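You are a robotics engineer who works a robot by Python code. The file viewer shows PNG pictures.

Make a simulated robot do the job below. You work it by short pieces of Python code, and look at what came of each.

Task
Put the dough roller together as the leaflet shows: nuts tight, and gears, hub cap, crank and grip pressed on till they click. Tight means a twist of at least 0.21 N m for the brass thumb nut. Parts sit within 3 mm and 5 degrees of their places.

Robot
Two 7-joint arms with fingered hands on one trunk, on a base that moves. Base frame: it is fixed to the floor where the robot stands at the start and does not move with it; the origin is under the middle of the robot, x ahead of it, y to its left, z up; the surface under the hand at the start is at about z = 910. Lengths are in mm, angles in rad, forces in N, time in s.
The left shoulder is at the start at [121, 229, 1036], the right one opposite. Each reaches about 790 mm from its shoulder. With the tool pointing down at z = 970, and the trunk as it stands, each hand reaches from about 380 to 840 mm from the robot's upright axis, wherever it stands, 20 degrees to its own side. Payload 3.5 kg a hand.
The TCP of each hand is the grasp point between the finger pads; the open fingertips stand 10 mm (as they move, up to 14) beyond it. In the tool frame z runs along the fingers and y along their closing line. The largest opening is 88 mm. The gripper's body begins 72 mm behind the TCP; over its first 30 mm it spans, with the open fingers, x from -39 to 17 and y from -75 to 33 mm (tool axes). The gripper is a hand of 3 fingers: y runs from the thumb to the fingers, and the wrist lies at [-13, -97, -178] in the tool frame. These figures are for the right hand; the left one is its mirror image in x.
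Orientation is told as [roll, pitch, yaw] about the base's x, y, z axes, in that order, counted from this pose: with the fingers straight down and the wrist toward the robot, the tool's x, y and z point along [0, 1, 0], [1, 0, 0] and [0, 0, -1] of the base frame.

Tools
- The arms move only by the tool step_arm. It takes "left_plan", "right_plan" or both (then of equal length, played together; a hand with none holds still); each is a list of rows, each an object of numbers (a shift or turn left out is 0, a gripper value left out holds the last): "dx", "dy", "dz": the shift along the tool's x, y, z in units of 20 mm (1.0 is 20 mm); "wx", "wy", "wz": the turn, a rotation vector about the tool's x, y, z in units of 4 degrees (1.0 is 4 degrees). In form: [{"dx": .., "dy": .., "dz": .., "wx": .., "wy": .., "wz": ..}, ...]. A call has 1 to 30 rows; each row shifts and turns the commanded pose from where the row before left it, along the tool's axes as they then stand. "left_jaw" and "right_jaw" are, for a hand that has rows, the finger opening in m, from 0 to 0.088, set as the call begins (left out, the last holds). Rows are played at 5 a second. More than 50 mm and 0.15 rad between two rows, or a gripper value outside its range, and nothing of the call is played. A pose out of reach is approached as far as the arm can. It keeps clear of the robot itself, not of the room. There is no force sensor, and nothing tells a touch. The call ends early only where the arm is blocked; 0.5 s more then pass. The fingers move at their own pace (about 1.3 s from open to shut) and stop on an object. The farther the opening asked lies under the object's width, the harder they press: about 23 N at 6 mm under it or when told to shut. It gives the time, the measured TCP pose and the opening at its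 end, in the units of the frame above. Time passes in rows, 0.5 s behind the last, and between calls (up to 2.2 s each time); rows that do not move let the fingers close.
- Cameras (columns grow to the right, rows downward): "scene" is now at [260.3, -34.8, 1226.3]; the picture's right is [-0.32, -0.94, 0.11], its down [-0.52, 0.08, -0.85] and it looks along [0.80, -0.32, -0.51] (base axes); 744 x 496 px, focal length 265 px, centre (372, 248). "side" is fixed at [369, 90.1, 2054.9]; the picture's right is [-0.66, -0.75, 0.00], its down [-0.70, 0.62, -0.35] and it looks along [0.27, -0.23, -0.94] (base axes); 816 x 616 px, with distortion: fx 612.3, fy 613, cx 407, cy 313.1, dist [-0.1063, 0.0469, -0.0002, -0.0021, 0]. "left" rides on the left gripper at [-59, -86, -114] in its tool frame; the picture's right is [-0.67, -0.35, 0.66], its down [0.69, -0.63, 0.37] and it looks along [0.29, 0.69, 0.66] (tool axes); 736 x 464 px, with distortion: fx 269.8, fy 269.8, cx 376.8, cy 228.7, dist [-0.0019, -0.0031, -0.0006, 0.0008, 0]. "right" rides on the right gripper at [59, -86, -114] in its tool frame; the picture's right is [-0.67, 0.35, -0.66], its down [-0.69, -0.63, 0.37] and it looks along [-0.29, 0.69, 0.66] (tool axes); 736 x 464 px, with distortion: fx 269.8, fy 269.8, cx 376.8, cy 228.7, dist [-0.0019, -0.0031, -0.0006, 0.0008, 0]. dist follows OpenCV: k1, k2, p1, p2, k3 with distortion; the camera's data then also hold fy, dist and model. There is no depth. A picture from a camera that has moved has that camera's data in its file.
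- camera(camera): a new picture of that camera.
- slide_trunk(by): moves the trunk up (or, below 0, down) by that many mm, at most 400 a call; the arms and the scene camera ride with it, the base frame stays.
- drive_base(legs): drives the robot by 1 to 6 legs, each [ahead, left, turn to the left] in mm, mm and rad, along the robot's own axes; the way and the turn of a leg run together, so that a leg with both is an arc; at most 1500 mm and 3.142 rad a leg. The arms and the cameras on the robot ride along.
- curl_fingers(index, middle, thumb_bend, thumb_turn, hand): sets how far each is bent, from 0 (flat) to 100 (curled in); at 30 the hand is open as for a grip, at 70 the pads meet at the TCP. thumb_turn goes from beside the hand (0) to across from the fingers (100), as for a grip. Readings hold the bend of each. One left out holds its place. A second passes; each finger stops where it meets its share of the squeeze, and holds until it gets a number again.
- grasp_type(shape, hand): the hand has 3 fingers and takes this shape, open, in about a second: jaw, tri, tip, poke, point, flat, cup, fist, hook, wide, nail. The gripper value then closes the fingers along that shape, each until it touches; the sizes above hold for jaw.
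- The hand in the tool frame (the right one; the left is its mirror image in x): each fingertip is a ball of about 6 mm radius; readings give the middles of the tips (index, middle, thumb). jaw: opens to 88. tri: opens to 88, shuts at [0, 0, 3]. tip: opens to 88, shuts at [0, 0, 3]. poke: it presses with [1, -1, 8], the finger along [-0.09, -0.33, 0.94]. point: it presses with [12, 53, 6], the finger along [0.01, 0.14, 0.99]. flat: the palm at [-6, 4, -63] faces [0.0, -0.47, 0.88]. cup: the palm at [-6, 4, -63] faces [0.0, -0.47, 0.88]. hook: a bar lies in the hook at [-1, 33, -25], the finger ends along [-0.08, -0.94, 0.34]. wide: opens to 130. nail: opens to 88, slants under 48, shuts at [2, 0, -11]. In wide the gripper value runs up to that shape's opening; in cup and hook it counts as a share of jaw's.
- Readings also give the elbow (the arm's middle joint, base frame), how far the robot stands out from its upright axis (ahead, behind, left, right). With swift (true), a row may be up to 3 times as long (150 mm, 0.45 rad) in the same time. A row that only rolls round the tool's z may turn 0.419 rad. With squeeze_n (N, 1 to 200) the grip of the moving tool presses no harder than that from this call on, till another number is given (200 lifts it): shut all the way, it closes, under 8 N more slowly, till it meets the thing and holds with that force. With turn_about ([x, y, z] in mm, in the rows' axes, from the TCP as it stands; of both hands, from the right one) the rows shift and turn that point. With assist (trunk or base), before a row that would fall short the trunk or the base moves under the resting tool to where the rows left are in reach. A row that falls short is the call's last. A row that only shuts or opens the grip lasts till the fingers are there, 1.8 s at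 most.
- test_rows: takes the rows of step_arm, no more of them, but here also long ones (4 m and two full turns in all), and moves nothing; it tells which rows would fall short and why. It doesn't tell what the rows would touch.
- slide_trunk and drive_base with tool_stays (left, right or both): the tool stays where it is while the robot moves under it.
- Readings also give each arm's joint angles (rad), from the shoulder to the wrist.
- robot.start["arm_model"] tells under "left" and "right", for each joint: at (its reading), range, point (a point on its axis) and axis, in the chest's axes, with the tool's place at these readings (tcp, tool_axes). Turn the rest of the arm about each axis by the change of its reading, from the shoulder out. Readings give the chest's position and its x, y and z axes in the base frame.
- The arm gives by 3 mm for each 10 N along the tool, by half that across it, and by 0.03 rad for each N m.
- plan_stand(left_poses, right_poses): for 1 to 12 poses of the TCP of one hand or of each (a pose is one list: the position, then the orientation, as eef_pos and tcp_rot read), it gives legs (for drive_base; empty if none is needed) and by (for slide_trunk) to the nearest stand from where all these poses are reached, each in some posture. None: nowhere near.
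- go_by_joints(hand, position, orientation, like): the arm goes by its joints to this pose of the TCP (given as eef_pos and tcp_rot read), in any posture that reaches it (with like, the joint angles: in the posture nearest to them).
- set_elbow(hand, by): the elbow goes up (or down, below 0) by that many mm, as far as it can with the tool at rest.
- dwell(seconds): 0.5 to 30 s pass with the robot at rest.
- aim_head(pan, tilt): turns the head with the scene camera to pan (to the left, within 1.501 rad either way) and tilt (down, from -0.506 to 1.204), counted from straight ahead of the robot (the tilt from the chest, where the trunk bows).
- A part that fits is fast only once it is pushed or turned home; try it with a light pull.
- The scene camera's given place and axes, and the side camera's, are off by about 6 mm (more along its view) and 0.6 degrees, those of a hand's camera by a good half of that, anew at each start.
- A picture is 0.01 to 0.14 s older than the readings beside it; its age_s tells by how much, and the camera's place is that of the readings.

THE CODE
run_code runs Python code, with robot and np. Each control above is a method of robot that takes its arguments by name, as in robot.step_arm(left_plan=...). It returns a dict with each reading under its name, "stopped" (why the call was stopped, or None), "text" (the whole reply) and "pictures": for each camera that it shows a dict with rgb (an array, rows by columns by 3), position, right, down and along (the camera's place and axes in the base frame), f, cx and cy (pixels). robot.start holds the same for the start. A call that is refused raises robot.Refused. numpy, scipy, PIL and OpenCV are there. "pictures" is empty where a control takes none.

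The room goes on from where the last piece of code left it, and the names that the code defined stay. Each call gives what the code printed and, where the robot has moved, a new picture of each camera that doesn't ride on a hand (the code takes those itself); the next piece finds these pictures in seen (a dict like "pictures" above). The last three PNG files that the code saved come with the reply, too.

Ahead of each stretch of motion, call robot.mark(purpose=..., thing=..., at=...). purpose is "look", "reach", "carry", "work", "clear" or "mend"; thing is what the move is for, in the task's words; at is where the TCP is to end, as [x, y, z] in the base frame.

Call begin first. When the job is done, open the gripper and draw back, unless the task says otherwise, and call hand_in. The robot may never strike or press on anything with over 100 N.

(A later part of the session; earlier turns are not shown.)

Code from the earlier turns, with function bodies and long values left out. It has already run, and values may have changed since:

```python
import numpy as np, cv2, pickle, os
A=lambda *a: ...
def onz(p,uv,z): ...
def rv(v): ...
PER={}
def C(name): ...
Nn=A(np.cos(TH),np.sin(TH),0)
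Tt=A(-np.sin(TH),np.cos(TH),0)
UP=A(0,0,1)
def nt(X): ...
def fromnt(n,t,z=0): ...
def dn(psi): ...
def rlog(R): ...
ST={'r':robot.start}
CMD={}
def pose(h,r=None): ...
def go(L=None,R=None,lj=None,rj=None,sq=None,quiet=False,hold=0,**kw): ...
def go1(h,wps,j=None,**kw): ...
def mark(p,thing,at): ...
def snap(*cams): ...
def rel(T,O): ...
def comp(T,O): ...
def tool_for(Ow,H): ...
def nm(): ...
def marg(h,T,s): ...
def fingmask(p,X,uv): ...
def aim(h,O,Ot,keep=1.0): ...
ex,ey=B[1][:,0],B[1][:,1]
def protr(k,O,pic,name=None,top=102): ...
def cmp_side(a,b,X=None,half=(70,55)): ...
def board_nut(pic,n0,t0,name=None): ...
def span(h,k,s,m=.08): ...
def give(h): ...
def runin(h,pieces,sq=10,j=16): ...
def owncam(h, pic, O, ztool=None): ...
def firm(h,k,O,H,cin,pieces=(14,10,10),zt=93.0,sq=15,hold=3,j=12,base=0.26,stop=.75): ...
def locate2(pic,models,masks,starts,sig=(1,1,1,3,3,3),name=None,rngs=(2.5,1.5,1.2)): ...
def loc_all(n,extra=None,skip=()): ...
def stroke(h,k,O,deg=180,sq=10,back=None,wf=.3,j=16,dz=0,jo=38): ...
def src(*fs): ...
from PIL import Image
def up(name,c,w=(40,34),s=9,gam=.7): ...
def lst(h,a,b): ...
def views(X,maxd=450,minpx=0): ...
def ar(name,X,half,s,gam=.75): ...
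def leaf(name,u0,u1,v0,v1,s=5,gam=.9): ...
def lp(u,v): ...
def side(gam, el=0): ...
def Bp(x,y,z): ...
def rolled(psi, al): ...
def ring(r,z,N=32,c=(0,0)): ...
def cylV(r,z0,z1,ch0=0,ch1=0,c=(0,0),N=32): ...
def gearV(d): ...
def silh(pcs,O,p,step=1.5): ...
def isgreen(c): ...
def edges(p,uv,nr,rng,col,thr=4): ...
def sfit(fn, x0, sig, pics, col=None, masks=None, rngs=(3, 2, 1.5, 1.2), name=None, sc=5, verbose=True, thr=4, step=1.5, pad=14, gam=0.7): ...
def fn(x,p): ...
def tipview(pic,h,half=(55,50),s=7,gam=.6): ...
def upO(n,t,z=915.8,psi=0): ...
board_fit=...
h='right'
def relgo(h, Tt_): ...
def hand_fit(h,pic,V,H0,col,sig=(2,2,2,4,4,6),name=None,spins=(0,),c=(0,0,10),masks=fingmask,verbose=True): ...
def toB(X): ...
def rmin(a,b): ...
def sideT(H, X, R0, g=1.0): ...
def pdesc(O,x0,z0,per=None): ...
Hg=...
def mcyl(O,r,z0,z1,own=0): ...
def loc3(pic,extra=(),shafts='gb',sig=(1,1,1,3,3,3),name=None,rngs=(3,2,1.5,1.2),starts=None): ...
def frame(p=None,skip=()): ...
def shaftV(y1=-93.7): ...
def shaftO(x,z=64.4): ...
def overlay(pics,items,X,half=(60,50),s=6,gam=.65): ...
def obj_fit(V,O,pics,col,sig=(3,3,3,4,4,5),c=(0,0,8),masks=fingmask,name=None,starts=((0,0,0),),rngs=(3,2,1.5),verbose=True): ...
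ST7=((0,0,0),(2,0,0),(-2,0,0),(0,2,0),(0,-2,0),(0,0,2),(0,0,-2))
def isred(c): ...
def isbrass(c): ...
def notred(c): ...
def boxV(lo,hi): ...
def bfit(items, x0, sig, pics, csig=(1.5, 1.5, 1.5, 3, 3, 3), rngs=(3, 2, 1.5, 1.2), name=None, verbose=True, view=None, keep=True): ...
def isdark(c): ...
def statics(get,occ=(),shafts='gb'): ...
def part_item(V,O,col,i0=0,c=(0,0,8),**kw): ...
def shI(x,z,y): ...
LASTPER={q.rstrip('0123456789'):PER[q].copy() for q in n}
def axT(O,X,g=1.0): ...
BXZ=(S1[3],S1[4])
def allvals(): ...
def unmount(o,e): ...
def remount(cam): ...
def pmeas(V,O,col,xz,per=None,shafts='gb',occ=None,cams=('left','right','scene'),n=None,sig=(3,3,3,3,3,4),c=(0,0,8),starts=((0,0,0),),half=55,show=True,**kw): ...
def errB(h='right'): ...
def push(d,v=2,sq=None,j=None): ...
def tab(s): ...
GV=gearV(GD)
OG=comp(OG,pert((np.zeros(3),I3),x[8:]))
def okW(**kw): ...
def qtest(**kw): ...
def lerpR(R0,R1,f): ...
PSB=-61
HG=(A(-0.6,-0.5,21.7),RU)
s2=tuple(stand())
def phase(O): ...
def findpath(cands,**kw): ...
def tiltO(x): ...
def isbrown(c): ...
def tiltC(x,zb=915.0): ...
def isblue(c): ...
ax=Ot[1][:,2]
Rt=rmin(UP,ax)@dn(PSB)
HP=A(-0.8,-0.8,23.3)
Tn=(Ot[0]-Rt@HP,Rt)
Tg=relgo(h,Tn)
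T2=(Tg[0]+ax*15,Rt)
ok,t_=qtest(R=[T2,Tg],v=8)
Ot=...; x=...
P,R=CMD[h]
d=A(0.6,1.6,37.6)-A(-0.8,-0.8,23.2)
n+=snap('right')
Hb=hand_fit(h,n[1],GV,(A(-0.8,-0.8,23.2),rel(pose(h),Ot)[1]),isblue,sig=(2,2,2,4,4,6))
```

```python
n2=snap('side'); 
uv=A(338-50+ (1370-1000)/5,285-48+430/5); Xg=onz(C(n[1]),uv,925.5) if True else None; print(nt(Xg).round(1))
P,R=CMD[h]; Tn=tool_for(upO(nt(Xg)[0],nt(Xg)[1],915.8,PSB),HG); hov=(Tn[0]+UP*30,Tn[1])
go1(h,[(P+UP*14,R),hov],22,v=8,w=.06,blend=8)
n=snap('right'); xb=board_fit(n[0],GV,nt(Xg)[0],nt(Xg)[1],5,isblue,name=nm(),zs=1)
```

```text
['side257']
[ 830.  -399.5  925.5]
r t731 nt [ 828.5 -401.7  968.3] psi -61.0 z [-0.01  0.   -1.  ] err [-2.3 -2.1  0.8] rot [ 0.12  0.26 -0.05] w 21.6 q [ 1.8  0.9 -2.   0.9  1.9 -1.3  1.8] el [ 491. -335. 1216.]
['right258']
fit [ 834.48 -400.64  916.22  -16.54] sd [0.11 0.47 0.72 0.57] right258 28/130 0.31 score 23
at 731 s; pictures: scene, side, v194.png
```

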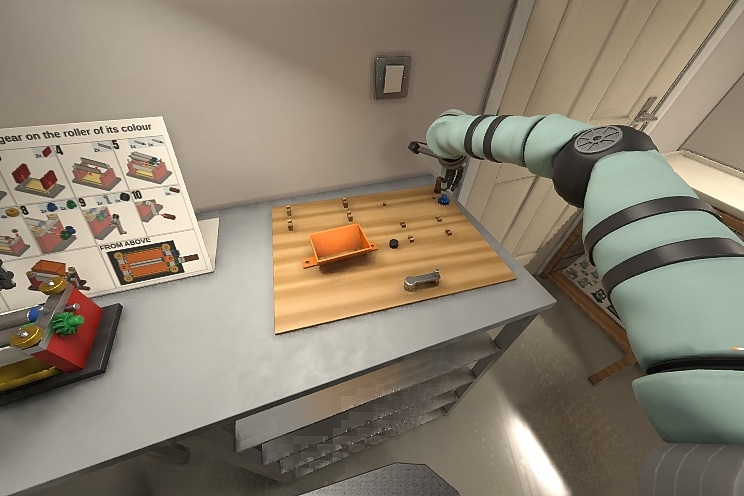

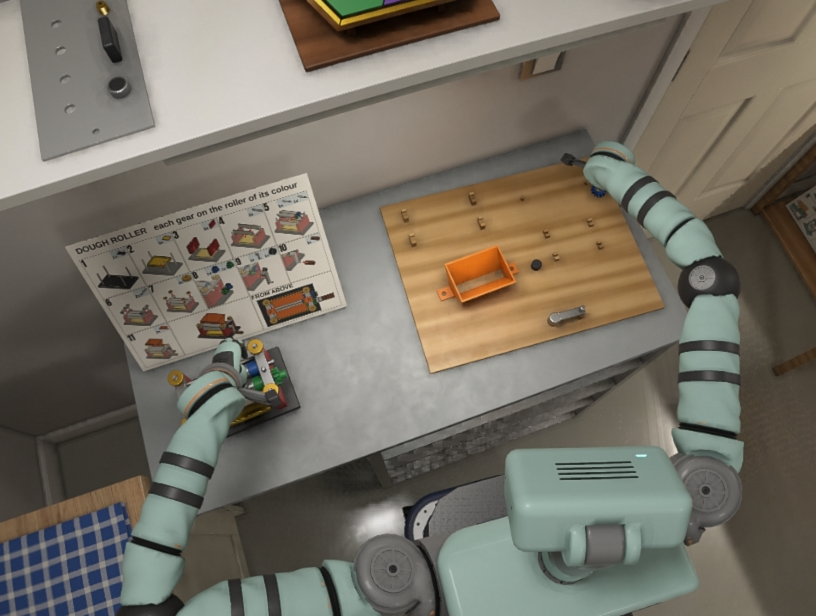

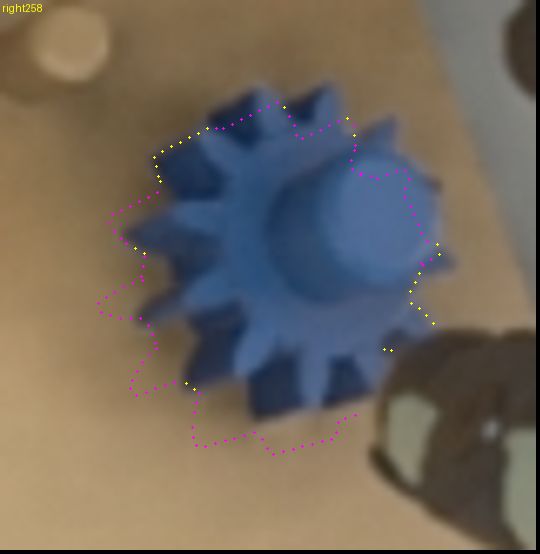

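```python
xb=board_fit(n[0],GV,835,-405.5,5,isblue,name=nm(),zs=1)
print(rel(pose(h),upO(*xb))[0].round(1))
# where the fingertips were at the failed descent, relative to the tilted gear
for q in('right254','right255'):
    T=pose(h,C(q)['st']); print(q,rel(T,Ot)[0].round(1),C(q)['st']['right_fingertips'])
```

```text
fit [ 836.04 -405.44  914.     28.49] sd [0.05 0.31 0.46 0.22] right258 115/124 0.27 score 98
[ 5.   7.1 54.3]
right254 [ 0.8  1.3 37.1] [[6.6, 13.0, 3.8], [-6.6, 12.8, 3.5], [-0.1, -14.3, 3.0]]
right255 [-0.6  0.  24.6] [[6.6, 13.0, 3.8], [-6.6, 12.8, 3.5], [-0.1, -14.3, 3.0]]
at 731 s; pictures: v195.png
```

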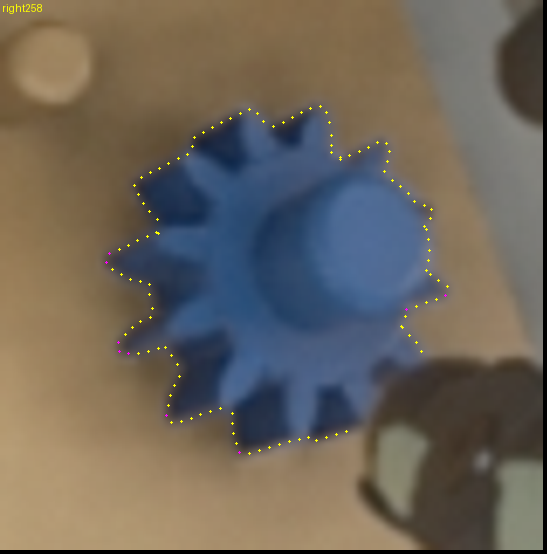

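```python
HP=A(-0.8,-1.2,23.3); Ob=upO(xb[0],xb[1]+.25,914.4,xb[3]); Rt=dn(PSB)
Tg=relgo(h,(Ob[0]-Rt@HP,Rt)); go1(h,[(Tg[0]+UP*14,Rt)],15,v=7,hold=1); print(ST['r'][h+'_fingertips'])
n=snap('right'); xb=sfit(lambda x,p:(GV,upO(*x)),[xb[0],xb[1],914.4,xb[3]],[3,3,1.5,5],n,isblue,fingmask,rngs=(4,2.5,1.5,1.2),step=1.,name=nm()); Ob=upO(*xb); Hn=rel(pose(h),Ob); print(Hn[0].round(1))
```

```text
r t732 nt [ 839.4 -405.9  950.5] psi -61.0 z [-0.01  0.   -1.  ] err [-0.3 -2.1 -0.4] rot [ 0.17  0.29 -0.05] w 12.6 q [ 1.7  0.8 -2.   0.7  1.9 -1.3  1.7] el [ 496. -324. 1195.]
[[6.1, 12.0, 3.3], [-7.0, 11.6, 3.5], [-0.9, -10.9, 1.8]]
['right259']
fit [ 835.25 -405.01  914.96   28.55] sd [0.05 0.26 0.37 0.19] right259 155/169 0.30 score 128
[-3.1 -2.6 35.6]
at 732 s; pictures: scene, side, v196.png
```

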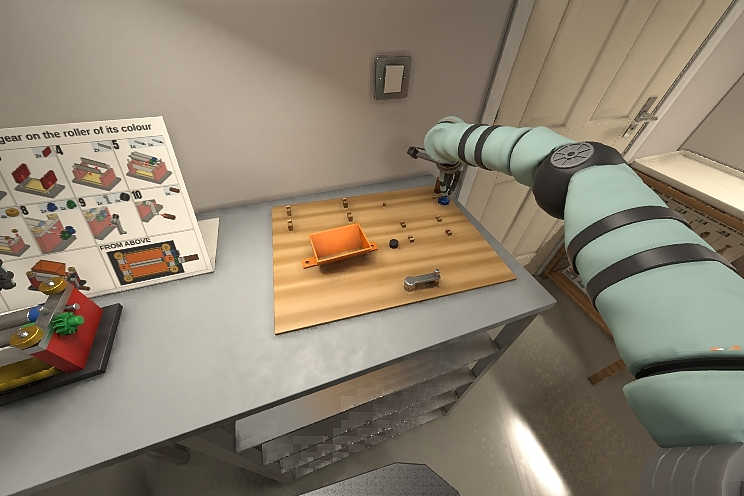

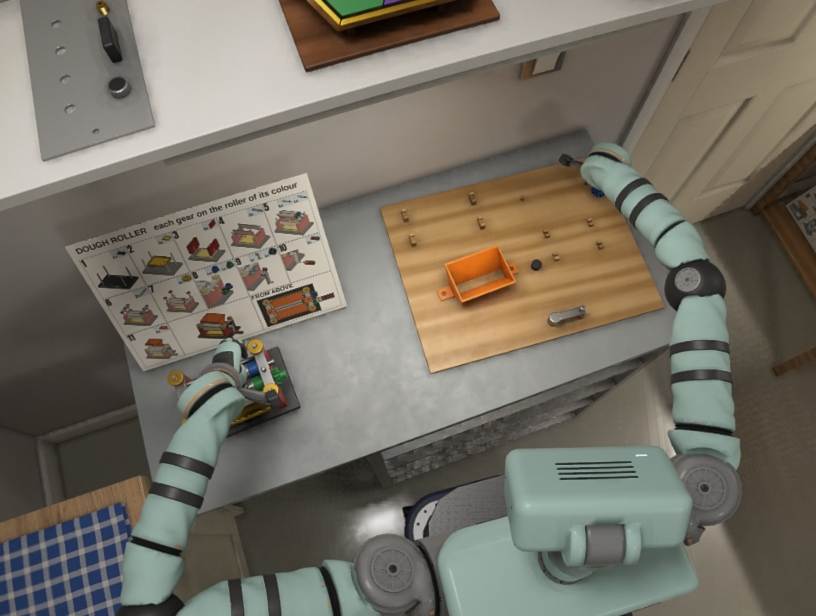

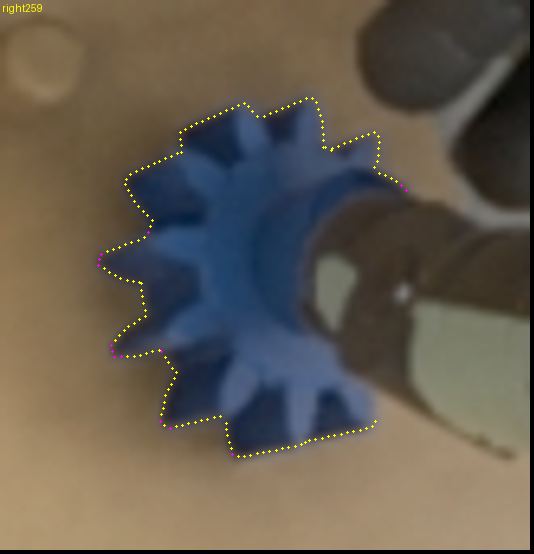

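```python
P,R=CMD[h]; d=Hn[0]+A(-.15,.2,.3)-A(-0.8,-1.0,23.5)
go1(h,[(P+R@A(d[0],d[1],1.5),R),(P+R@d,R)],17,v=3,blend=1.5); print(ST['r'][h+'_fingertips'])
n=snap('right'); Hb=hand_fit(h,n[0],GV,(A(-0.8,-1.0,23.5),Hn[1]),isblue,sig=(2,2,1.5,.5,.5,6))
Image.fromarray(np.hstack([up(q,(338,285),(50,48),5,.6) for q in('right240',*n)])).save(nm())
```

```text
r t734 nt [ 834.2 -406.2  938.7] psi -61.0 z [-0.01  0.   -1.  ] err [-2.6 -2.5  0.2] rot [ 0.12  0.26 -0.05] w 16.4 q [ 1.7  0.8 -2.   0.8  1.8 -1.3  1.8] el [ 494. -330. 1192.]
[[6.9, 14.8, 4.0], [-7.2, 15.1, 2.9], [-0.4, -15.7, 1.9]]
['right260']
fit [ 2.32 -1.44 -0.26  0.72  0.43 -0.18] sd [0.21 0.35 0.51 0.44 0.43 0.37] right260 79/95 0.31 score 64
  in hand [ 1.4  0.3 23.7] axis lean (x,y) deg [-0.3 -0.4]
at 734 s; pictures: scene, side, v197.png
```

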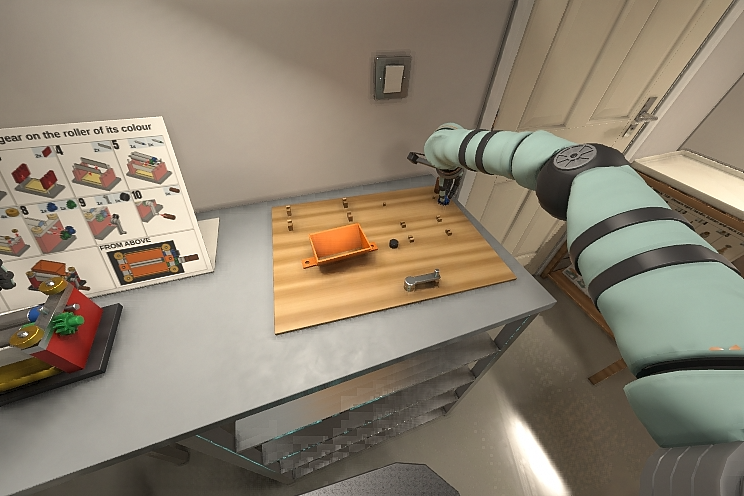

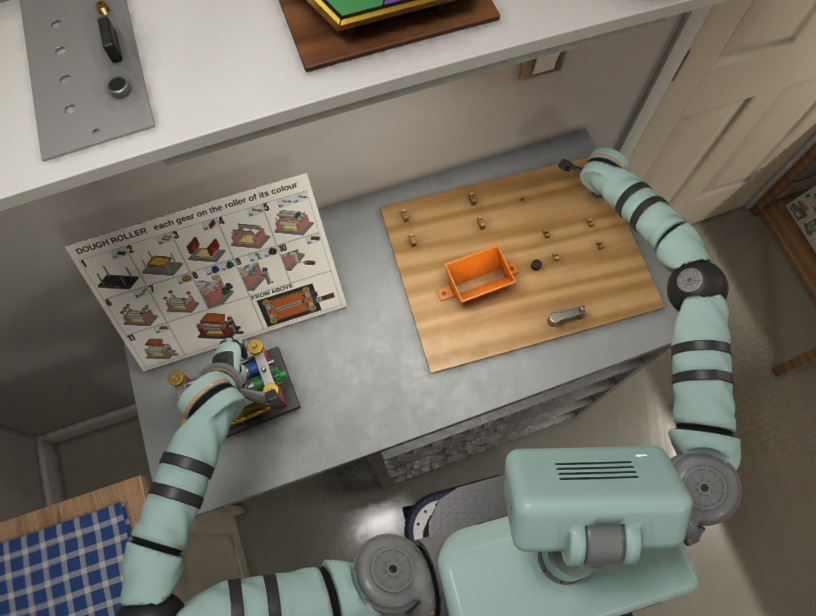

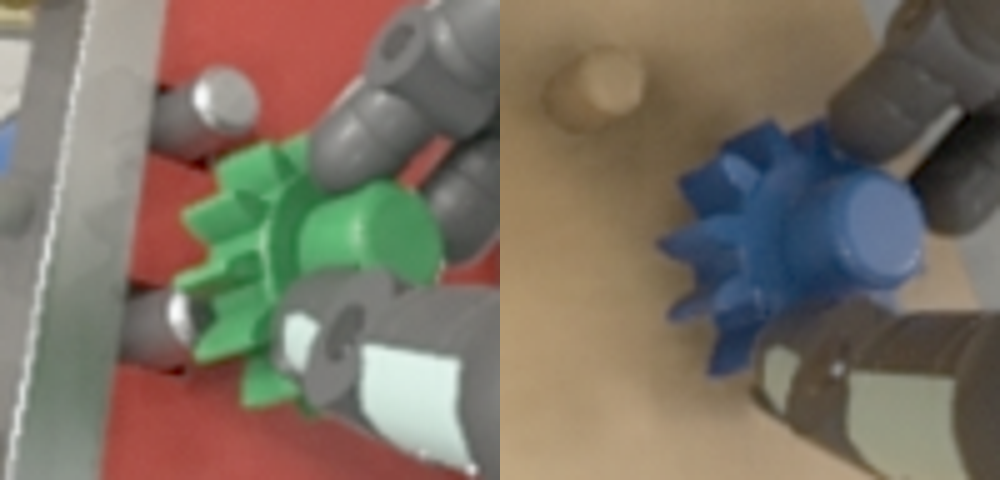

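```python
P,R=CMD[h]; go1(h,[(P+R@A(1.7,1.4,-.2),R)],v=3,quiet=True)
go1(h,[CMD[h]],4,sq=9,hold=4); print(ST['r'][h+'_fingertips'])
n=snap('right'); Hb=hand_fit(h,n[0],GV,(A(-0.5,-0.8,23.6),Hb[1]),isblue,sig=(2,2,1.5,3,3,6))
Image.fromarray(np.hstack([up(q,(338,285),(50,48),5,.6) for q in('right240',*n)])).save(nm())
```

```text
r t737 nt [ 837.7 -407.2  938.1] psi -61.0 z [-0.01  0.   -1.  ] err [-1.3 -3.1 -0.6] rot [ 0.12  0.26 -0.05] w 11.5 q [ 1.7  0.8 -2.   0.7  1.9 -1.3  1.7] el [ 499. -324. 1183.]
[[7.2, 10.4, 3.6], [-7.3, 10.9, 3.6], [-2.1, -14.3, 2.8]]
['right261']
fit [-0.29  0.6   0.78  0.26 -0.08  6.43] sd [0.28 0.42 0.66 1.09 1.19 0.51] right261 69/80 0.28 score 58
  in hand [-0.8 -1.4 22.8] axis lean (x,y) deg [-0.2 -0.7]
at 737 s; pictures: scene, side, v198.png
```

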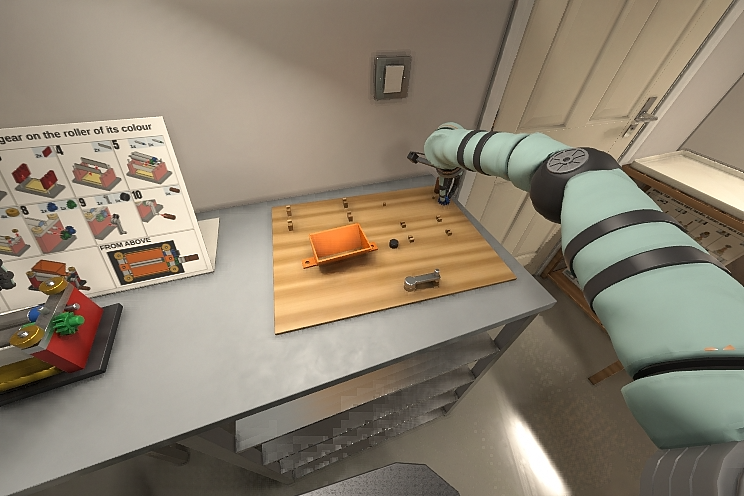

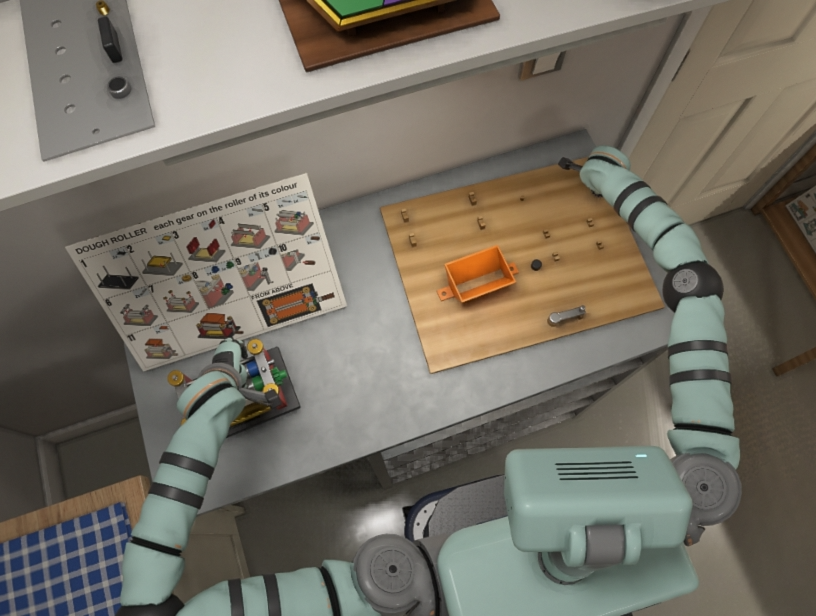

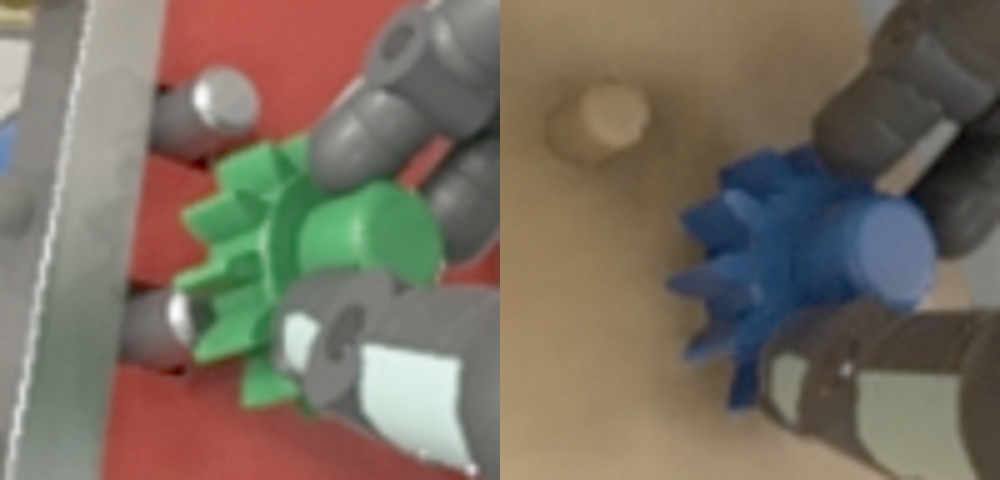

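```python
P,R=CMD[h]; R2=R@rv([np.radians(4),0,0])
go1(h,[(P+R@A(-.3,.3,-1.5),R2)],16,v=3,w=.04,hold=1); print(ST['r'][h+'_fingertips'])
n=snap('right')
go1(h,[CMD[h]],4,sq=9,hold=4); print(ST['r'][h+'_fingertips'])
n+=snap('right'); Hb=hand_fit(h,n[1],GV,(A(-0.5,-0.8,24),rv([-np.radians(4),0,0])@Hb[1]),isblue,sig=(2,2,1.5,3,3,6))
Image.fromarray(np.hstack([up(q,(338,285),(50,48),5,.6) for q in('right240',*n)])).save(nm())
```

```text
r t738 nt [ 839.3 -407.3  939.5] psi -61.1 z [-0.04  0.06 -1.  ] err [ 0.4 -2.8 -0.7] rot [ 0.05  0.16 -0.1 ] w 16.5 q [ 1.7  0.8 -1.9  0.6  1.9 -1.3  1.6] el [ 501. -317. 1175.]
[[7.3, 13.8, 2.7], [-6.0, 13.6, 3.4], [0.0, -14.6, 2.9]]
['right262']
r t740 nt [ 839.7 -407.1  940. ] psi -61.1 z [-0.04  0.06 -1.  ] err [ 0.8 -2.5 -0.2] rot [-0.05  0.11 -0.1 ] w 11.4 q [ 1.7  0.8 -1.9  0.6  1.9 -1.3  1.6] el [ 501. -317. 1175.]
[[6.6, 10.4, 3.4], [-8.1, 12.8, 3.3], [-0.2, -9.6, 1.7]]
['right263']
fit [-2.16 -1.71  0.2   4.99 -0.04 -7.05] sd [0.26 0.29 0.58 1.14 1.12 0.46] right263 78/82 0.22 score 69
  in hand [-2.5  0.2 23.7] axis lean (x,y) deg [-0.3 -1.7]
at 740 s; pictures: scene, side, v199.png
```

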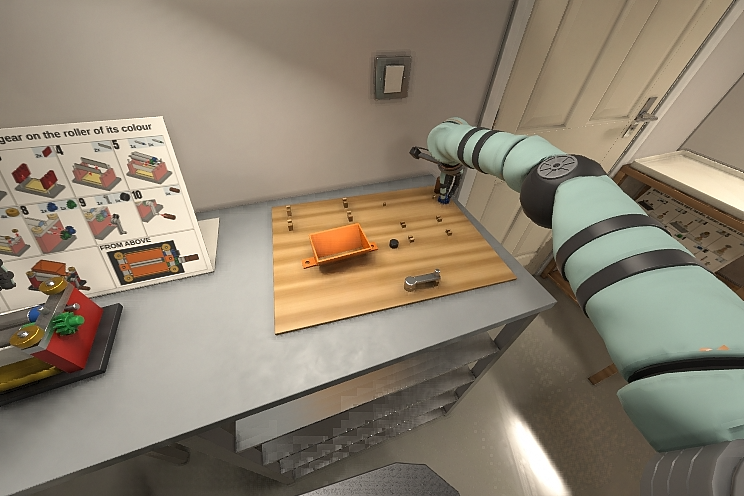

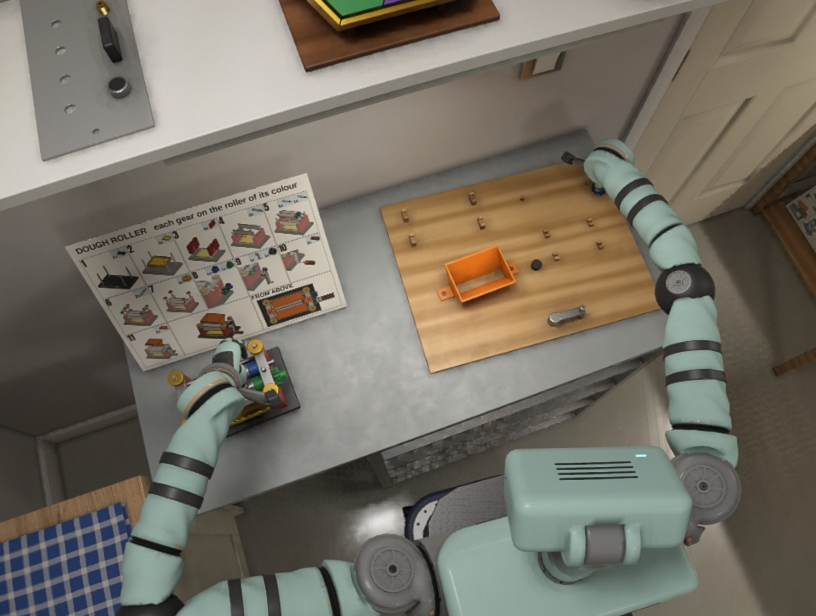

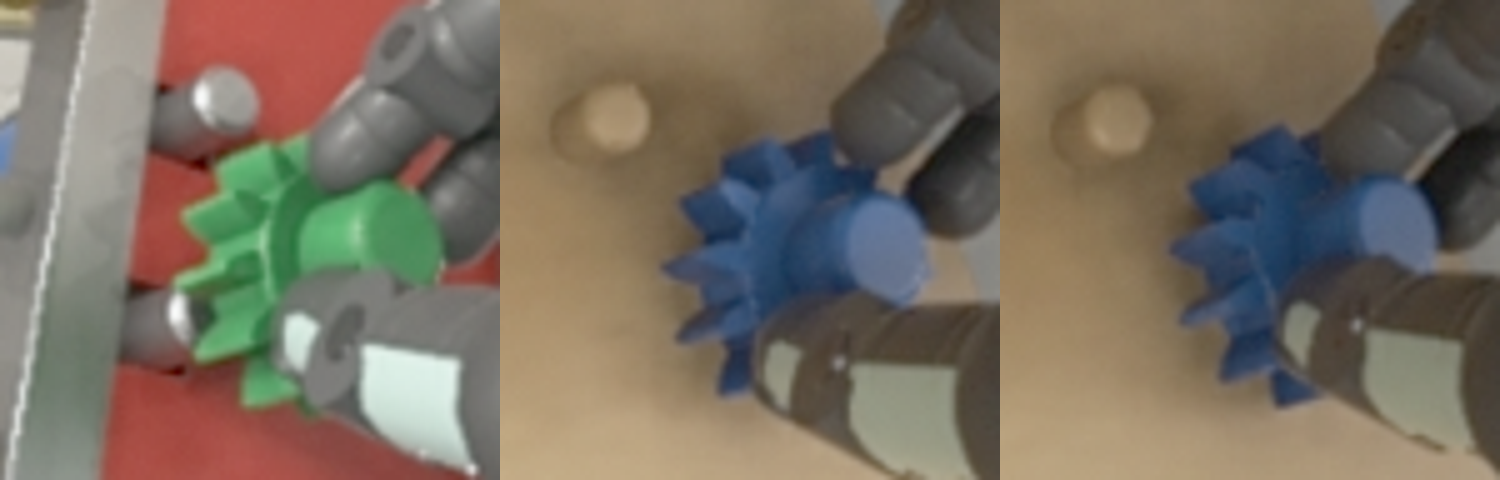

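```python
mark('carry','blue gear',Bp(BXZ[0],-108,BXZ[1]))
P,R=CMD[h]; go1(h,[(P+UP*16,R)],v=6); print(ST['r'][h+'_fingertips'])
n=snap('right'); Hb=hand_fit(h,n[0],GV,Hb,isblue,sig=(2,2,1.5,3,3,6))
Image.fromarray(np.hstack([up(q,(338,285),(50,48),5,.6) for q in('right240','right263',*n)])).save(nm())
for g in(45,55,65,75,85):
    T=sideT(Hb,Bp(BXZ[0],-112,BXZ[1]),side(g)); print(g,round(phase(comp(T,Hb))%30,1),marg('right',T,s2))
```

```text
r t741 nt [ 840.3 -407.6  954.6] psi -61.1 z [-0.04  0.06 -1.  ] err [ 1.4 -3.1 -1.6] rot [ 0.05  0.16 -0.1 ] w 11.1 q [ 1.7  0.8 -1.9  0.6  2.  -1.3  1.6] el [ 502. -316. 1189.]
[[6.6, 10.4, 3.4], [-8.1, 12.8, 3.3], [-0.2, -9.6, 1.7]]
['right264']
fit [-0.22  0.17  0.31  0.84 -0.06 -0.05] sd [0.23 0.37 0.56 1.31 1.12 0.5 ] right264 76/84 0.27 score 64
  in hand [-2.7 -0.1 23.4] axis lean (x,y) deg [-0.3 -2.5]
45 13.7 0.26
55 3.7 0.46
65 23.7 0.49
75 13.7 0.47
85 3.7 0.42
at 741 s; pictures: scene, side, v200.png
```

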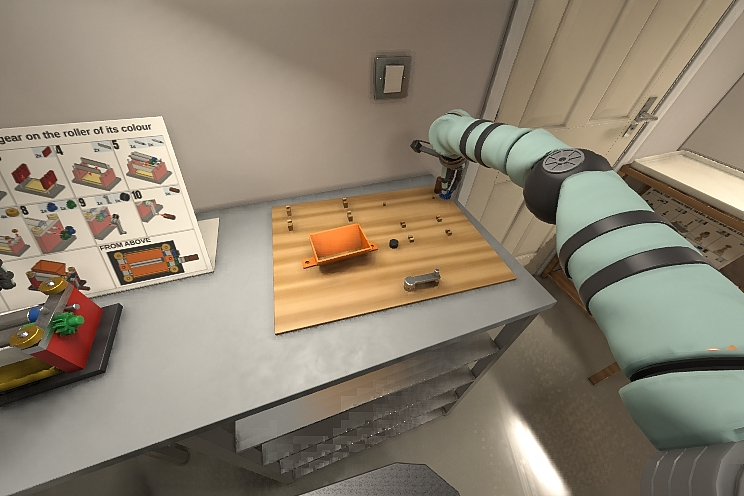

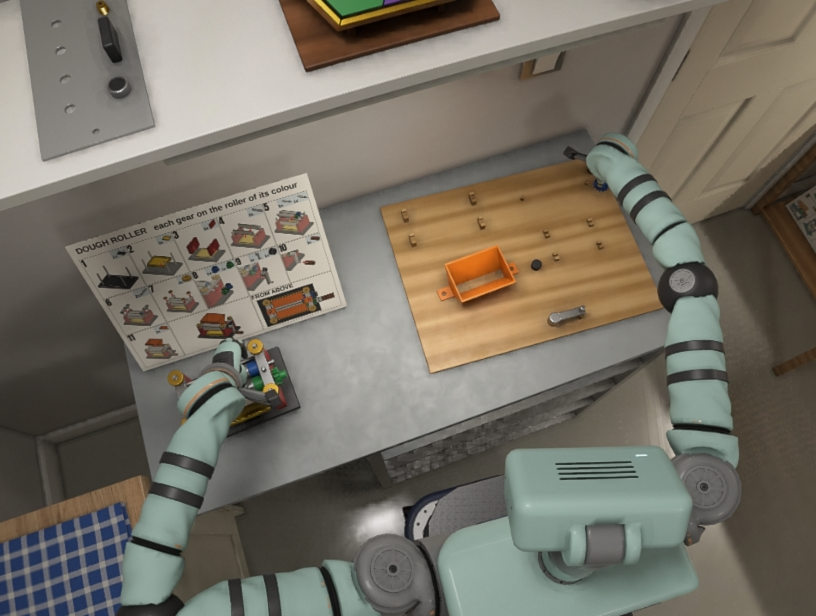

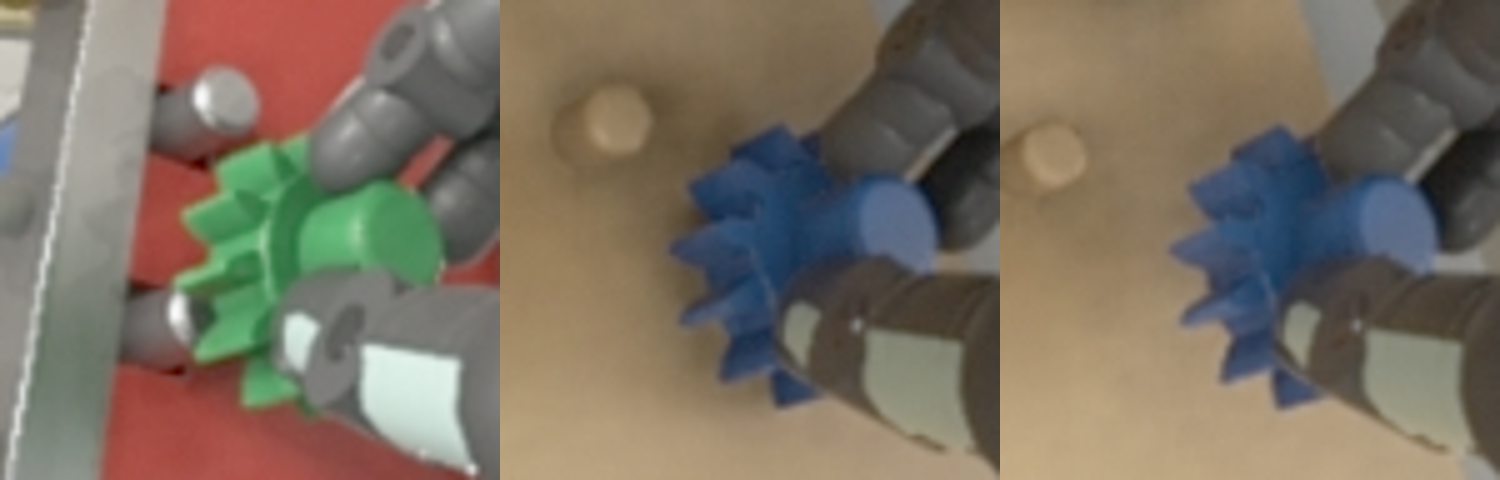

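```python
T1=sideT(Hb,Bp(BXZ[0],-111,BXZ[1]),side(58.3),.7); P,R=CMD[h]
cands=[[(P+UP*45-Nn*10+Tt*15,R),(fromnt(*m),lerpR(R,T1[1],f)),(T1[0]-ey*50+UP*8,T1[1]),T1] for m,f in(((760,-100,1025),.45),((760,-100,1025),.3),((760,-100,1025),.6),((800,-50,1030),.5))]
W=findpath(cands,blend=60,v=30)
if W:
    go(R=W,blend=60,v=30); print(ST['r'][h+'_fingertips'])
    n=snap('left','right'); Hb=hand_fit(h,n[1],GV,Hb,isblue,sig=(2,2,2,5,5,6))
    O=comp(pose(h),Hb)
    for q in n: PER[q]=LASTPER[q.rstrip('0123456789')].copy()
    O,n=pmeas(GV,O,isblue,BXZ,30,shafts='b',n=n,starts=ST7)
```

```text
0 every row is in reach
r t748 nt [686.  309.6 990.5] psi -0.3 z [-0.03  1.   -0.02] err [ 0.7 -2.4  0.6] rot [0.05 0.13 0.1 ] w 8.7 q [ 1.8  0.1 -1.7  1.1  1.7 -0.2  2.7] el [ 520. -119. 1167.]
[[6.9, 9.1, 2.0], [-6.7, 12.1, 4.1], [-1.1, -9.6, 2.5]]
['left265', 'right265']
fit [ 3.55 -0.38  1.58 -5.68  2.61  4.1 ] sd [0.29 0.52 0.69 1.27 1.09 0.55] right265 66/79 0.35 score 51
  in hand [ 0.4  1.5 21.8] axis lean (x,y) deg [-2.8  3.2]
fit [-1.7  -1.62  0.47 -1.31 -3.23  0.75] 
 sd [0.08 0.12 0.08 0.32 0.26 0.36] score 590
   left265 [-0.2 -0.2  0.3 -4.3  3.6 -0.1] 24/38 19/88 41/76 45/48 2/68 17/21 31/118 154/167 107/137
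   right265 [-0.7 -1.4 -1.1 -1.3  4.8 -1.9] 1/1 50/99 45/60 39/53 19/30 21/32 21/25 93/139 71/83
off x 3.92 z -1.10  y -115.8  lean x -3.7 z 4.7  phase 5.4  in hand [-0.7  3.3 21.2] [0.5 4.3]
at 748 s; pictures: scene, side, v201.png
```

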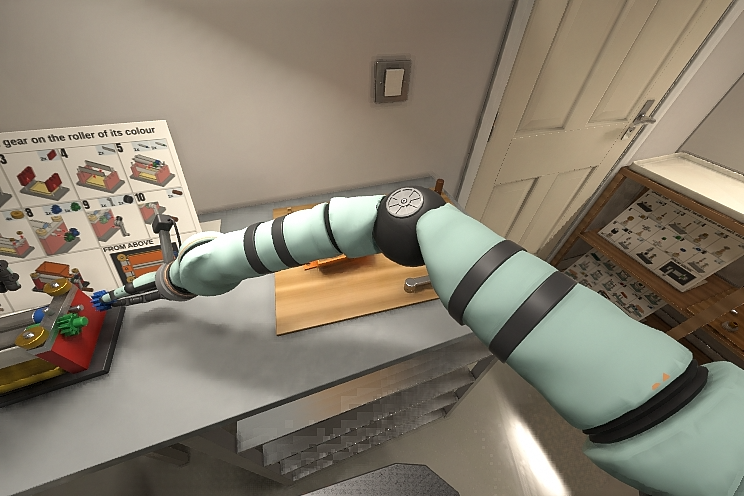

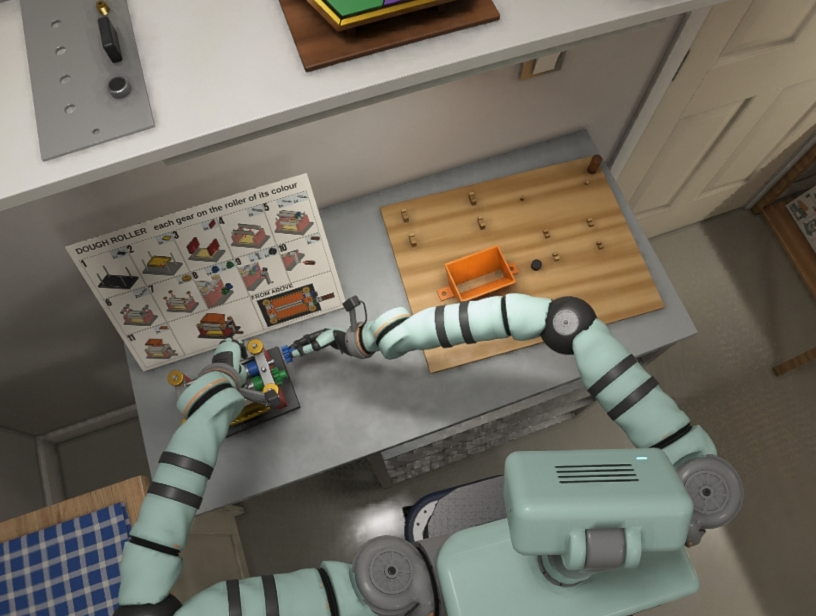

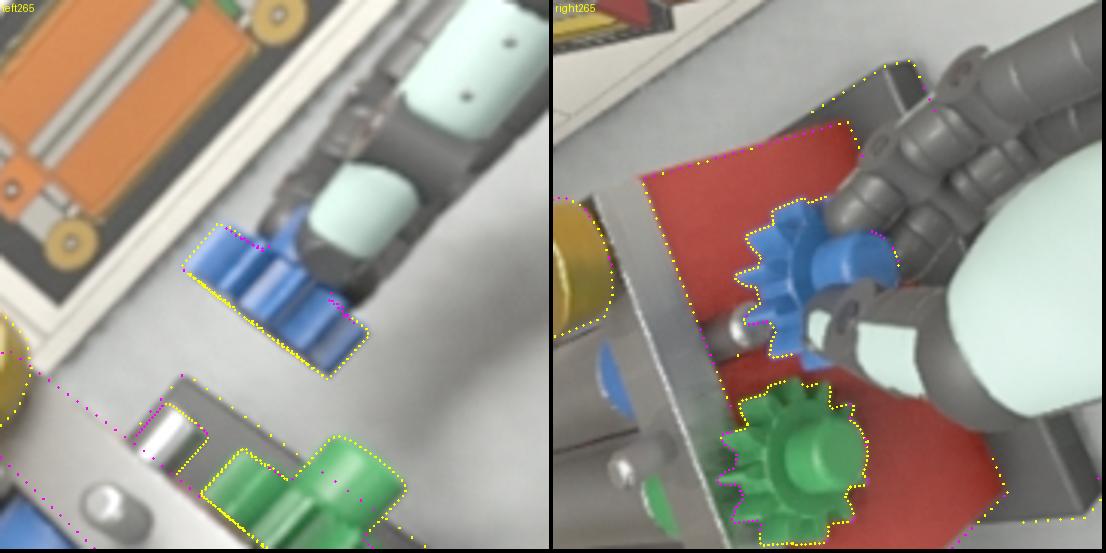

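```python
def axP(O,X,ph=None,per=30,g=1.0):
    R=rv(g*rlog(rmin(O[1][:,2],-ey)))@O[1]
    if ph is not None:
        d=(ph-phase((X,R))+per/2)%per-per/2; R=rv(-ey*np.radians(d))@R
    return X,R
Tt_=axP(O,Bp(BXZ[0],-98.8,BXZ[1]),0.5,g=.9); print(phase(Tt_)%30)
H_=rel(pose(h),O); go1(h,[aim(h,O,Tt_,.9)],v=6,w=.04); print(ST['r'][h+'_fingertips'])
O,n=pmeas(GV,comp(pose(h),H_),isblue,BXZ,30,shafts='b',cams=('left','right'),starts=ST7[:5],half=45)
```

```text
0.4999999999999929
r t750 nt [681.7 325.6 989.2] psi 11.1 z [-0.08  0.99  0.06] err [-0.4 -2.7 -0.3] rot [ 0.25  0.02 -0.2 ] w 8.6 q [ 1.6  0.  -1.4  1.   1.9 -0.4  2.3] el [ 510. -113. 1117.]
[[6.9, 9.1, 2.0], [-7.0, 10.8, 4.0], [-1.1, -9.6, 2.5]]
['left266', 'right266']
fit [ 0.4  -0.19 -0.96  1.39 -0.83 -0.77] 
 sd [0.08 0.13 0.08 0.4  0.28 0.43] score 514
   left266 [-0.4 -0.2 -0.4 -4.2  0.9 -1.8] 26/38 12/88 33/77 45/48 4/69 21/22 33/105 142/168 86/108
   right266 [ 0.2 -1.1 -1.1 -0.2  3.5 -0.7] 0/0 42/85 44/59 39/55 22/34 22/33 13/19 54/99 59/78
off x -0.46 z -0.50  y -98.3  lean x -0.6 z -1.3  phase 29.8  in hand [-0.2  3.3 22.1] [1.3 2.9]
at 749 s; pictures: scene, side, v202.png
```

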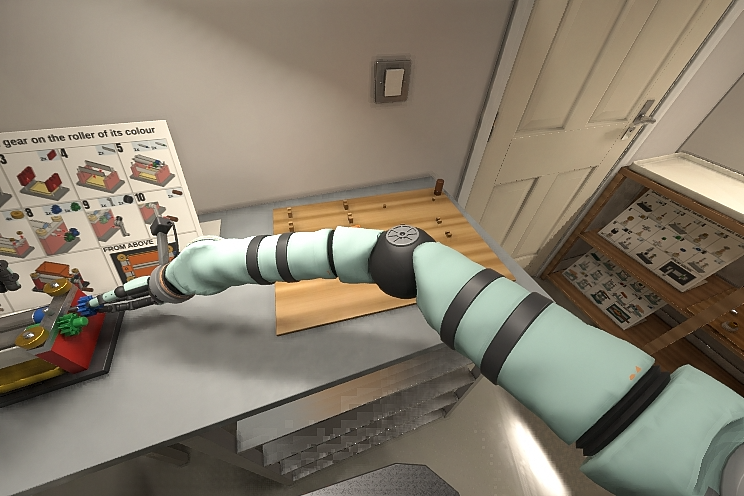

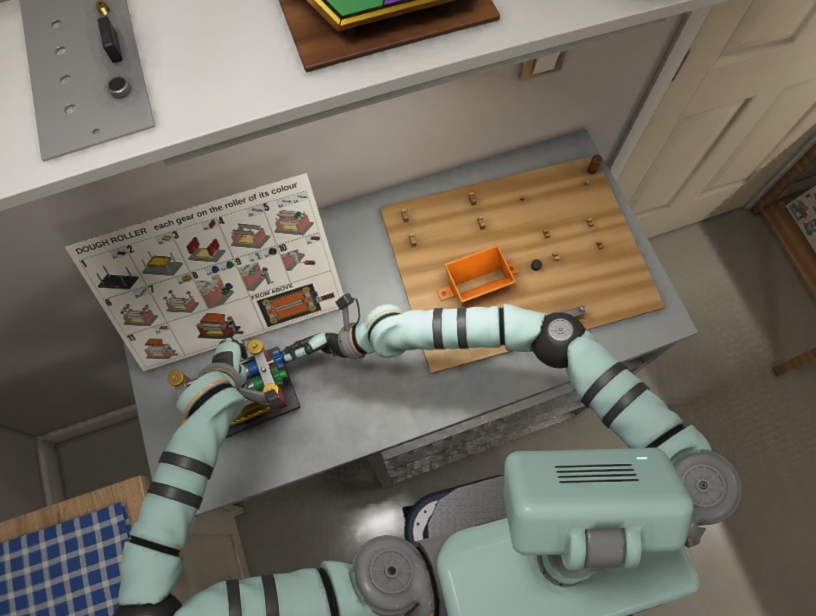

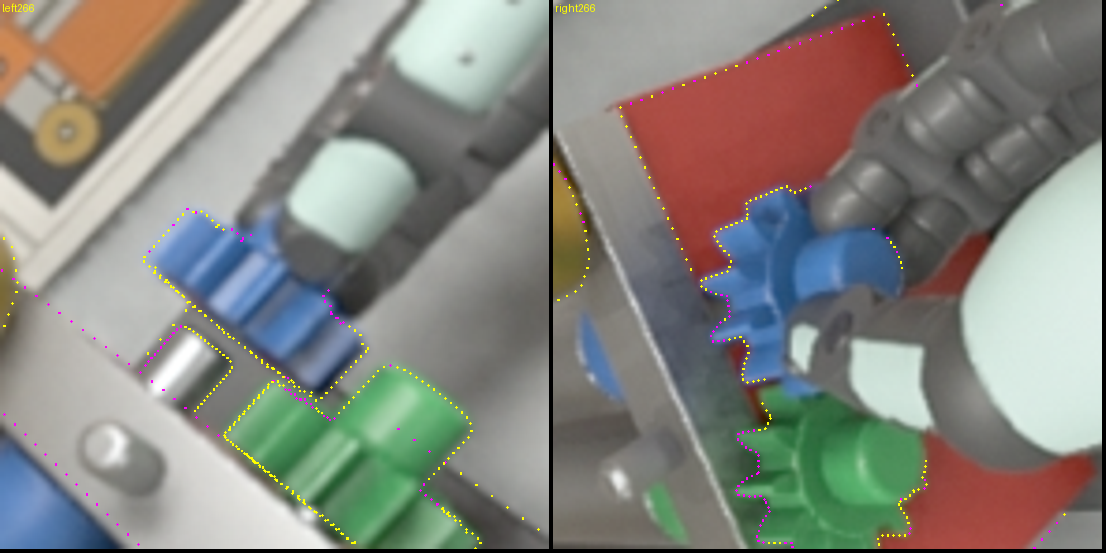

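```python
mark('work','blue gear',Bp(BXZ[0],-108,BXZ[1]))
H_=rel(pose(h),O); T=aim(h,O,axP(O,Bp(BXZ[0]-.2,-97.3,BXZ[1]),0.3,g=.6),.9); print('err before',errB())
go1(h,[T,(T[0]+ey*7,T[1])],v=2,blend=0.5); print(errB(),ST['r']['right_fingertips'])
O,n=pmeas(GV,comp(pose(h),H_),isblue,BXZ,30,shafts='',cams=('left','right'),starts=((0,0,0),(0,0,2),(0,0,4)),half=45,mask=mcyl(OG,16,0,10))
```

```text
err before [-0.5 -2.7 -0.3]
r t751 nt [683.3 333.1 991.1] psi 10.3 z [-0.09  0.99  0.05] err [ 1.2 -3.   0.9] rot [0.35 0.1  0.05] w 9.8 q [ 1.6  0.  -1.4  1.   1.9 -0.5  2.3] el [ 510. -102. 1115.]
[ 1.1 -3.1  0.9] [[7.8, 10.3, 1.6], [-8.1, 10.2, 3.0], [0.0, -10.6, 1.9]]
['left267', 'right267']
fit [-1.61  0.23  0.17 -0.21  1.39 -4.58] 
 sd [0.09 0.15 0.08 0.36 0.33 0.52] score 463
   left267 [-0.5 -0.3 -0.3 -3.8  0.  -1. ] 14/88 37/77 46/48 5/68 19/22 23/103 146/160 89/123
   right267 [ 0.4 -1.1 -2.3 -0.2  5.1 -2.8] 34/80 44/61 39/57 23/35 23/34 20/22 44/93 37/81
off x -0.41 z 0.41  y -91.1  lean x 1.1 z 0.2  phase 25.7  in hand [-2.   3.2 22. ] [-0.1  3.1]
at 751 s; pictures: scene, side, v203.png
```

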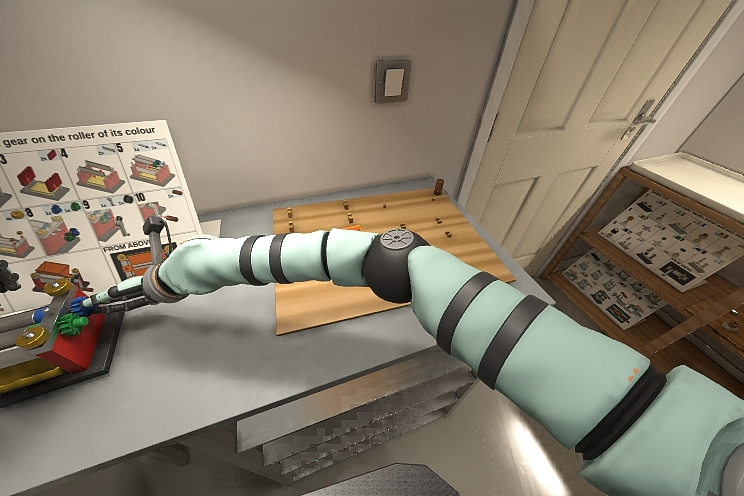

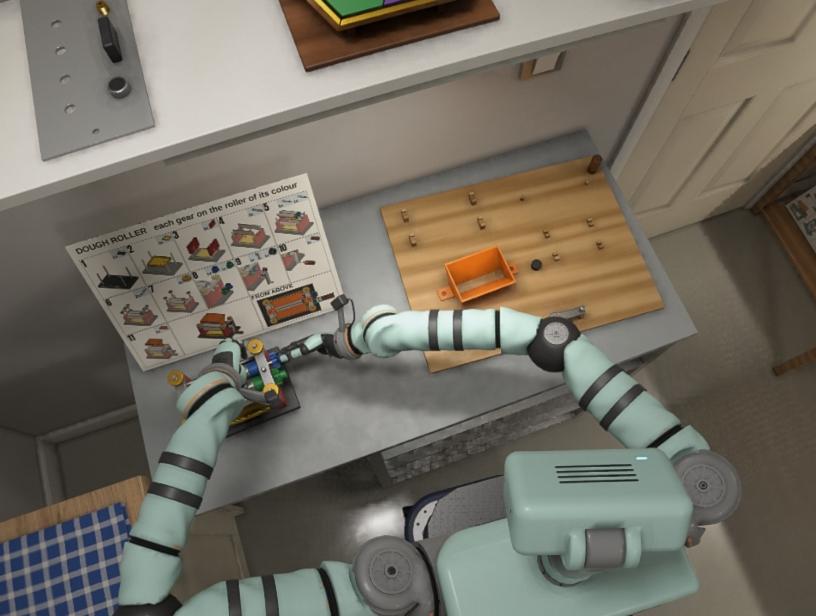

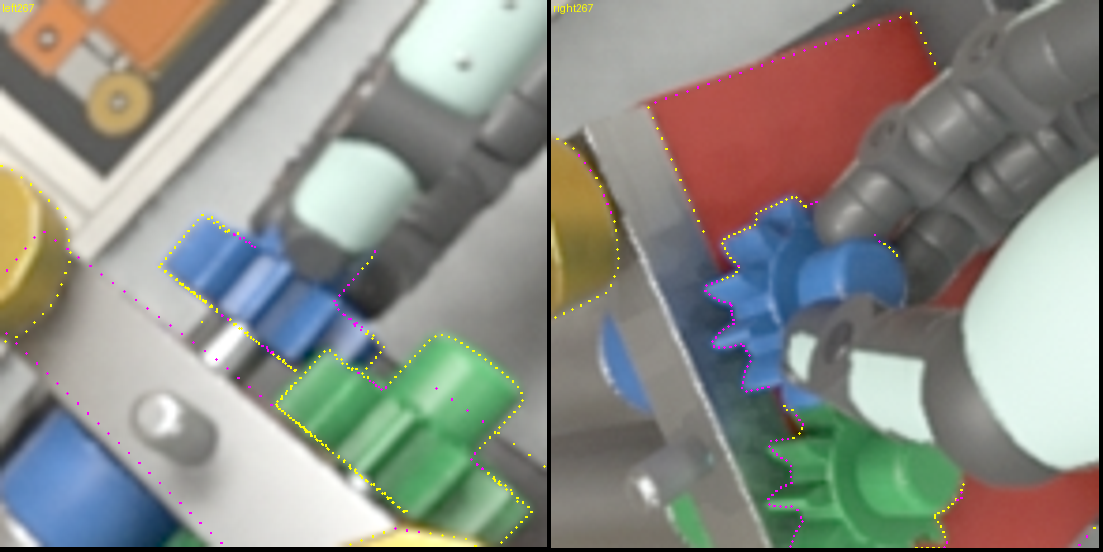

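```python
push(14,v=2.5)
O,n=pmeas(GV,(O[0]+ey*5.5,O[1]),isblue,BXZ,30,shafts='',cams=('left','right'),starts=((0,0,0),(0,0,2),(0,0,-1)),half=45,mask=mcyl(OG,16,0,10))
```

```text
push 14 cmd y -96.1 tcp y -106.0 err [ 2.4 -9.9  0.3] [[5.9, 8.9, 1.3], [-7.9, 10.1, 3.4], [-1.1, -11.0, 1.6]] 10.8
['left268', 'right268']
fit [ 0.3  -1.1  -2.41  2.3  -2.83  1.27] 
 sd [0.1  0.28 0.08 0.33 0.36 1.07] score 449
   left268 [ 0.4 -0.8  1.6 -0.2  1.3 -1.4] 23/75 40/76 44/48 2/68 21/24 27/101 124/145 77/124
   right268 [-0.8 -1.7 -2.2  0.7  4.4 -0.5] 30/82 44/64 50/59 22/36 25/35 6/20 42/89 21/79
off x 0.50 z -0.00  y -83.2  lean x -0.4 z -3.1  phase 26.8  in hand [-2.3  2.8 22.7] [2.5 0.6]
at 753 s; pictures: scene, side, v204.png
```

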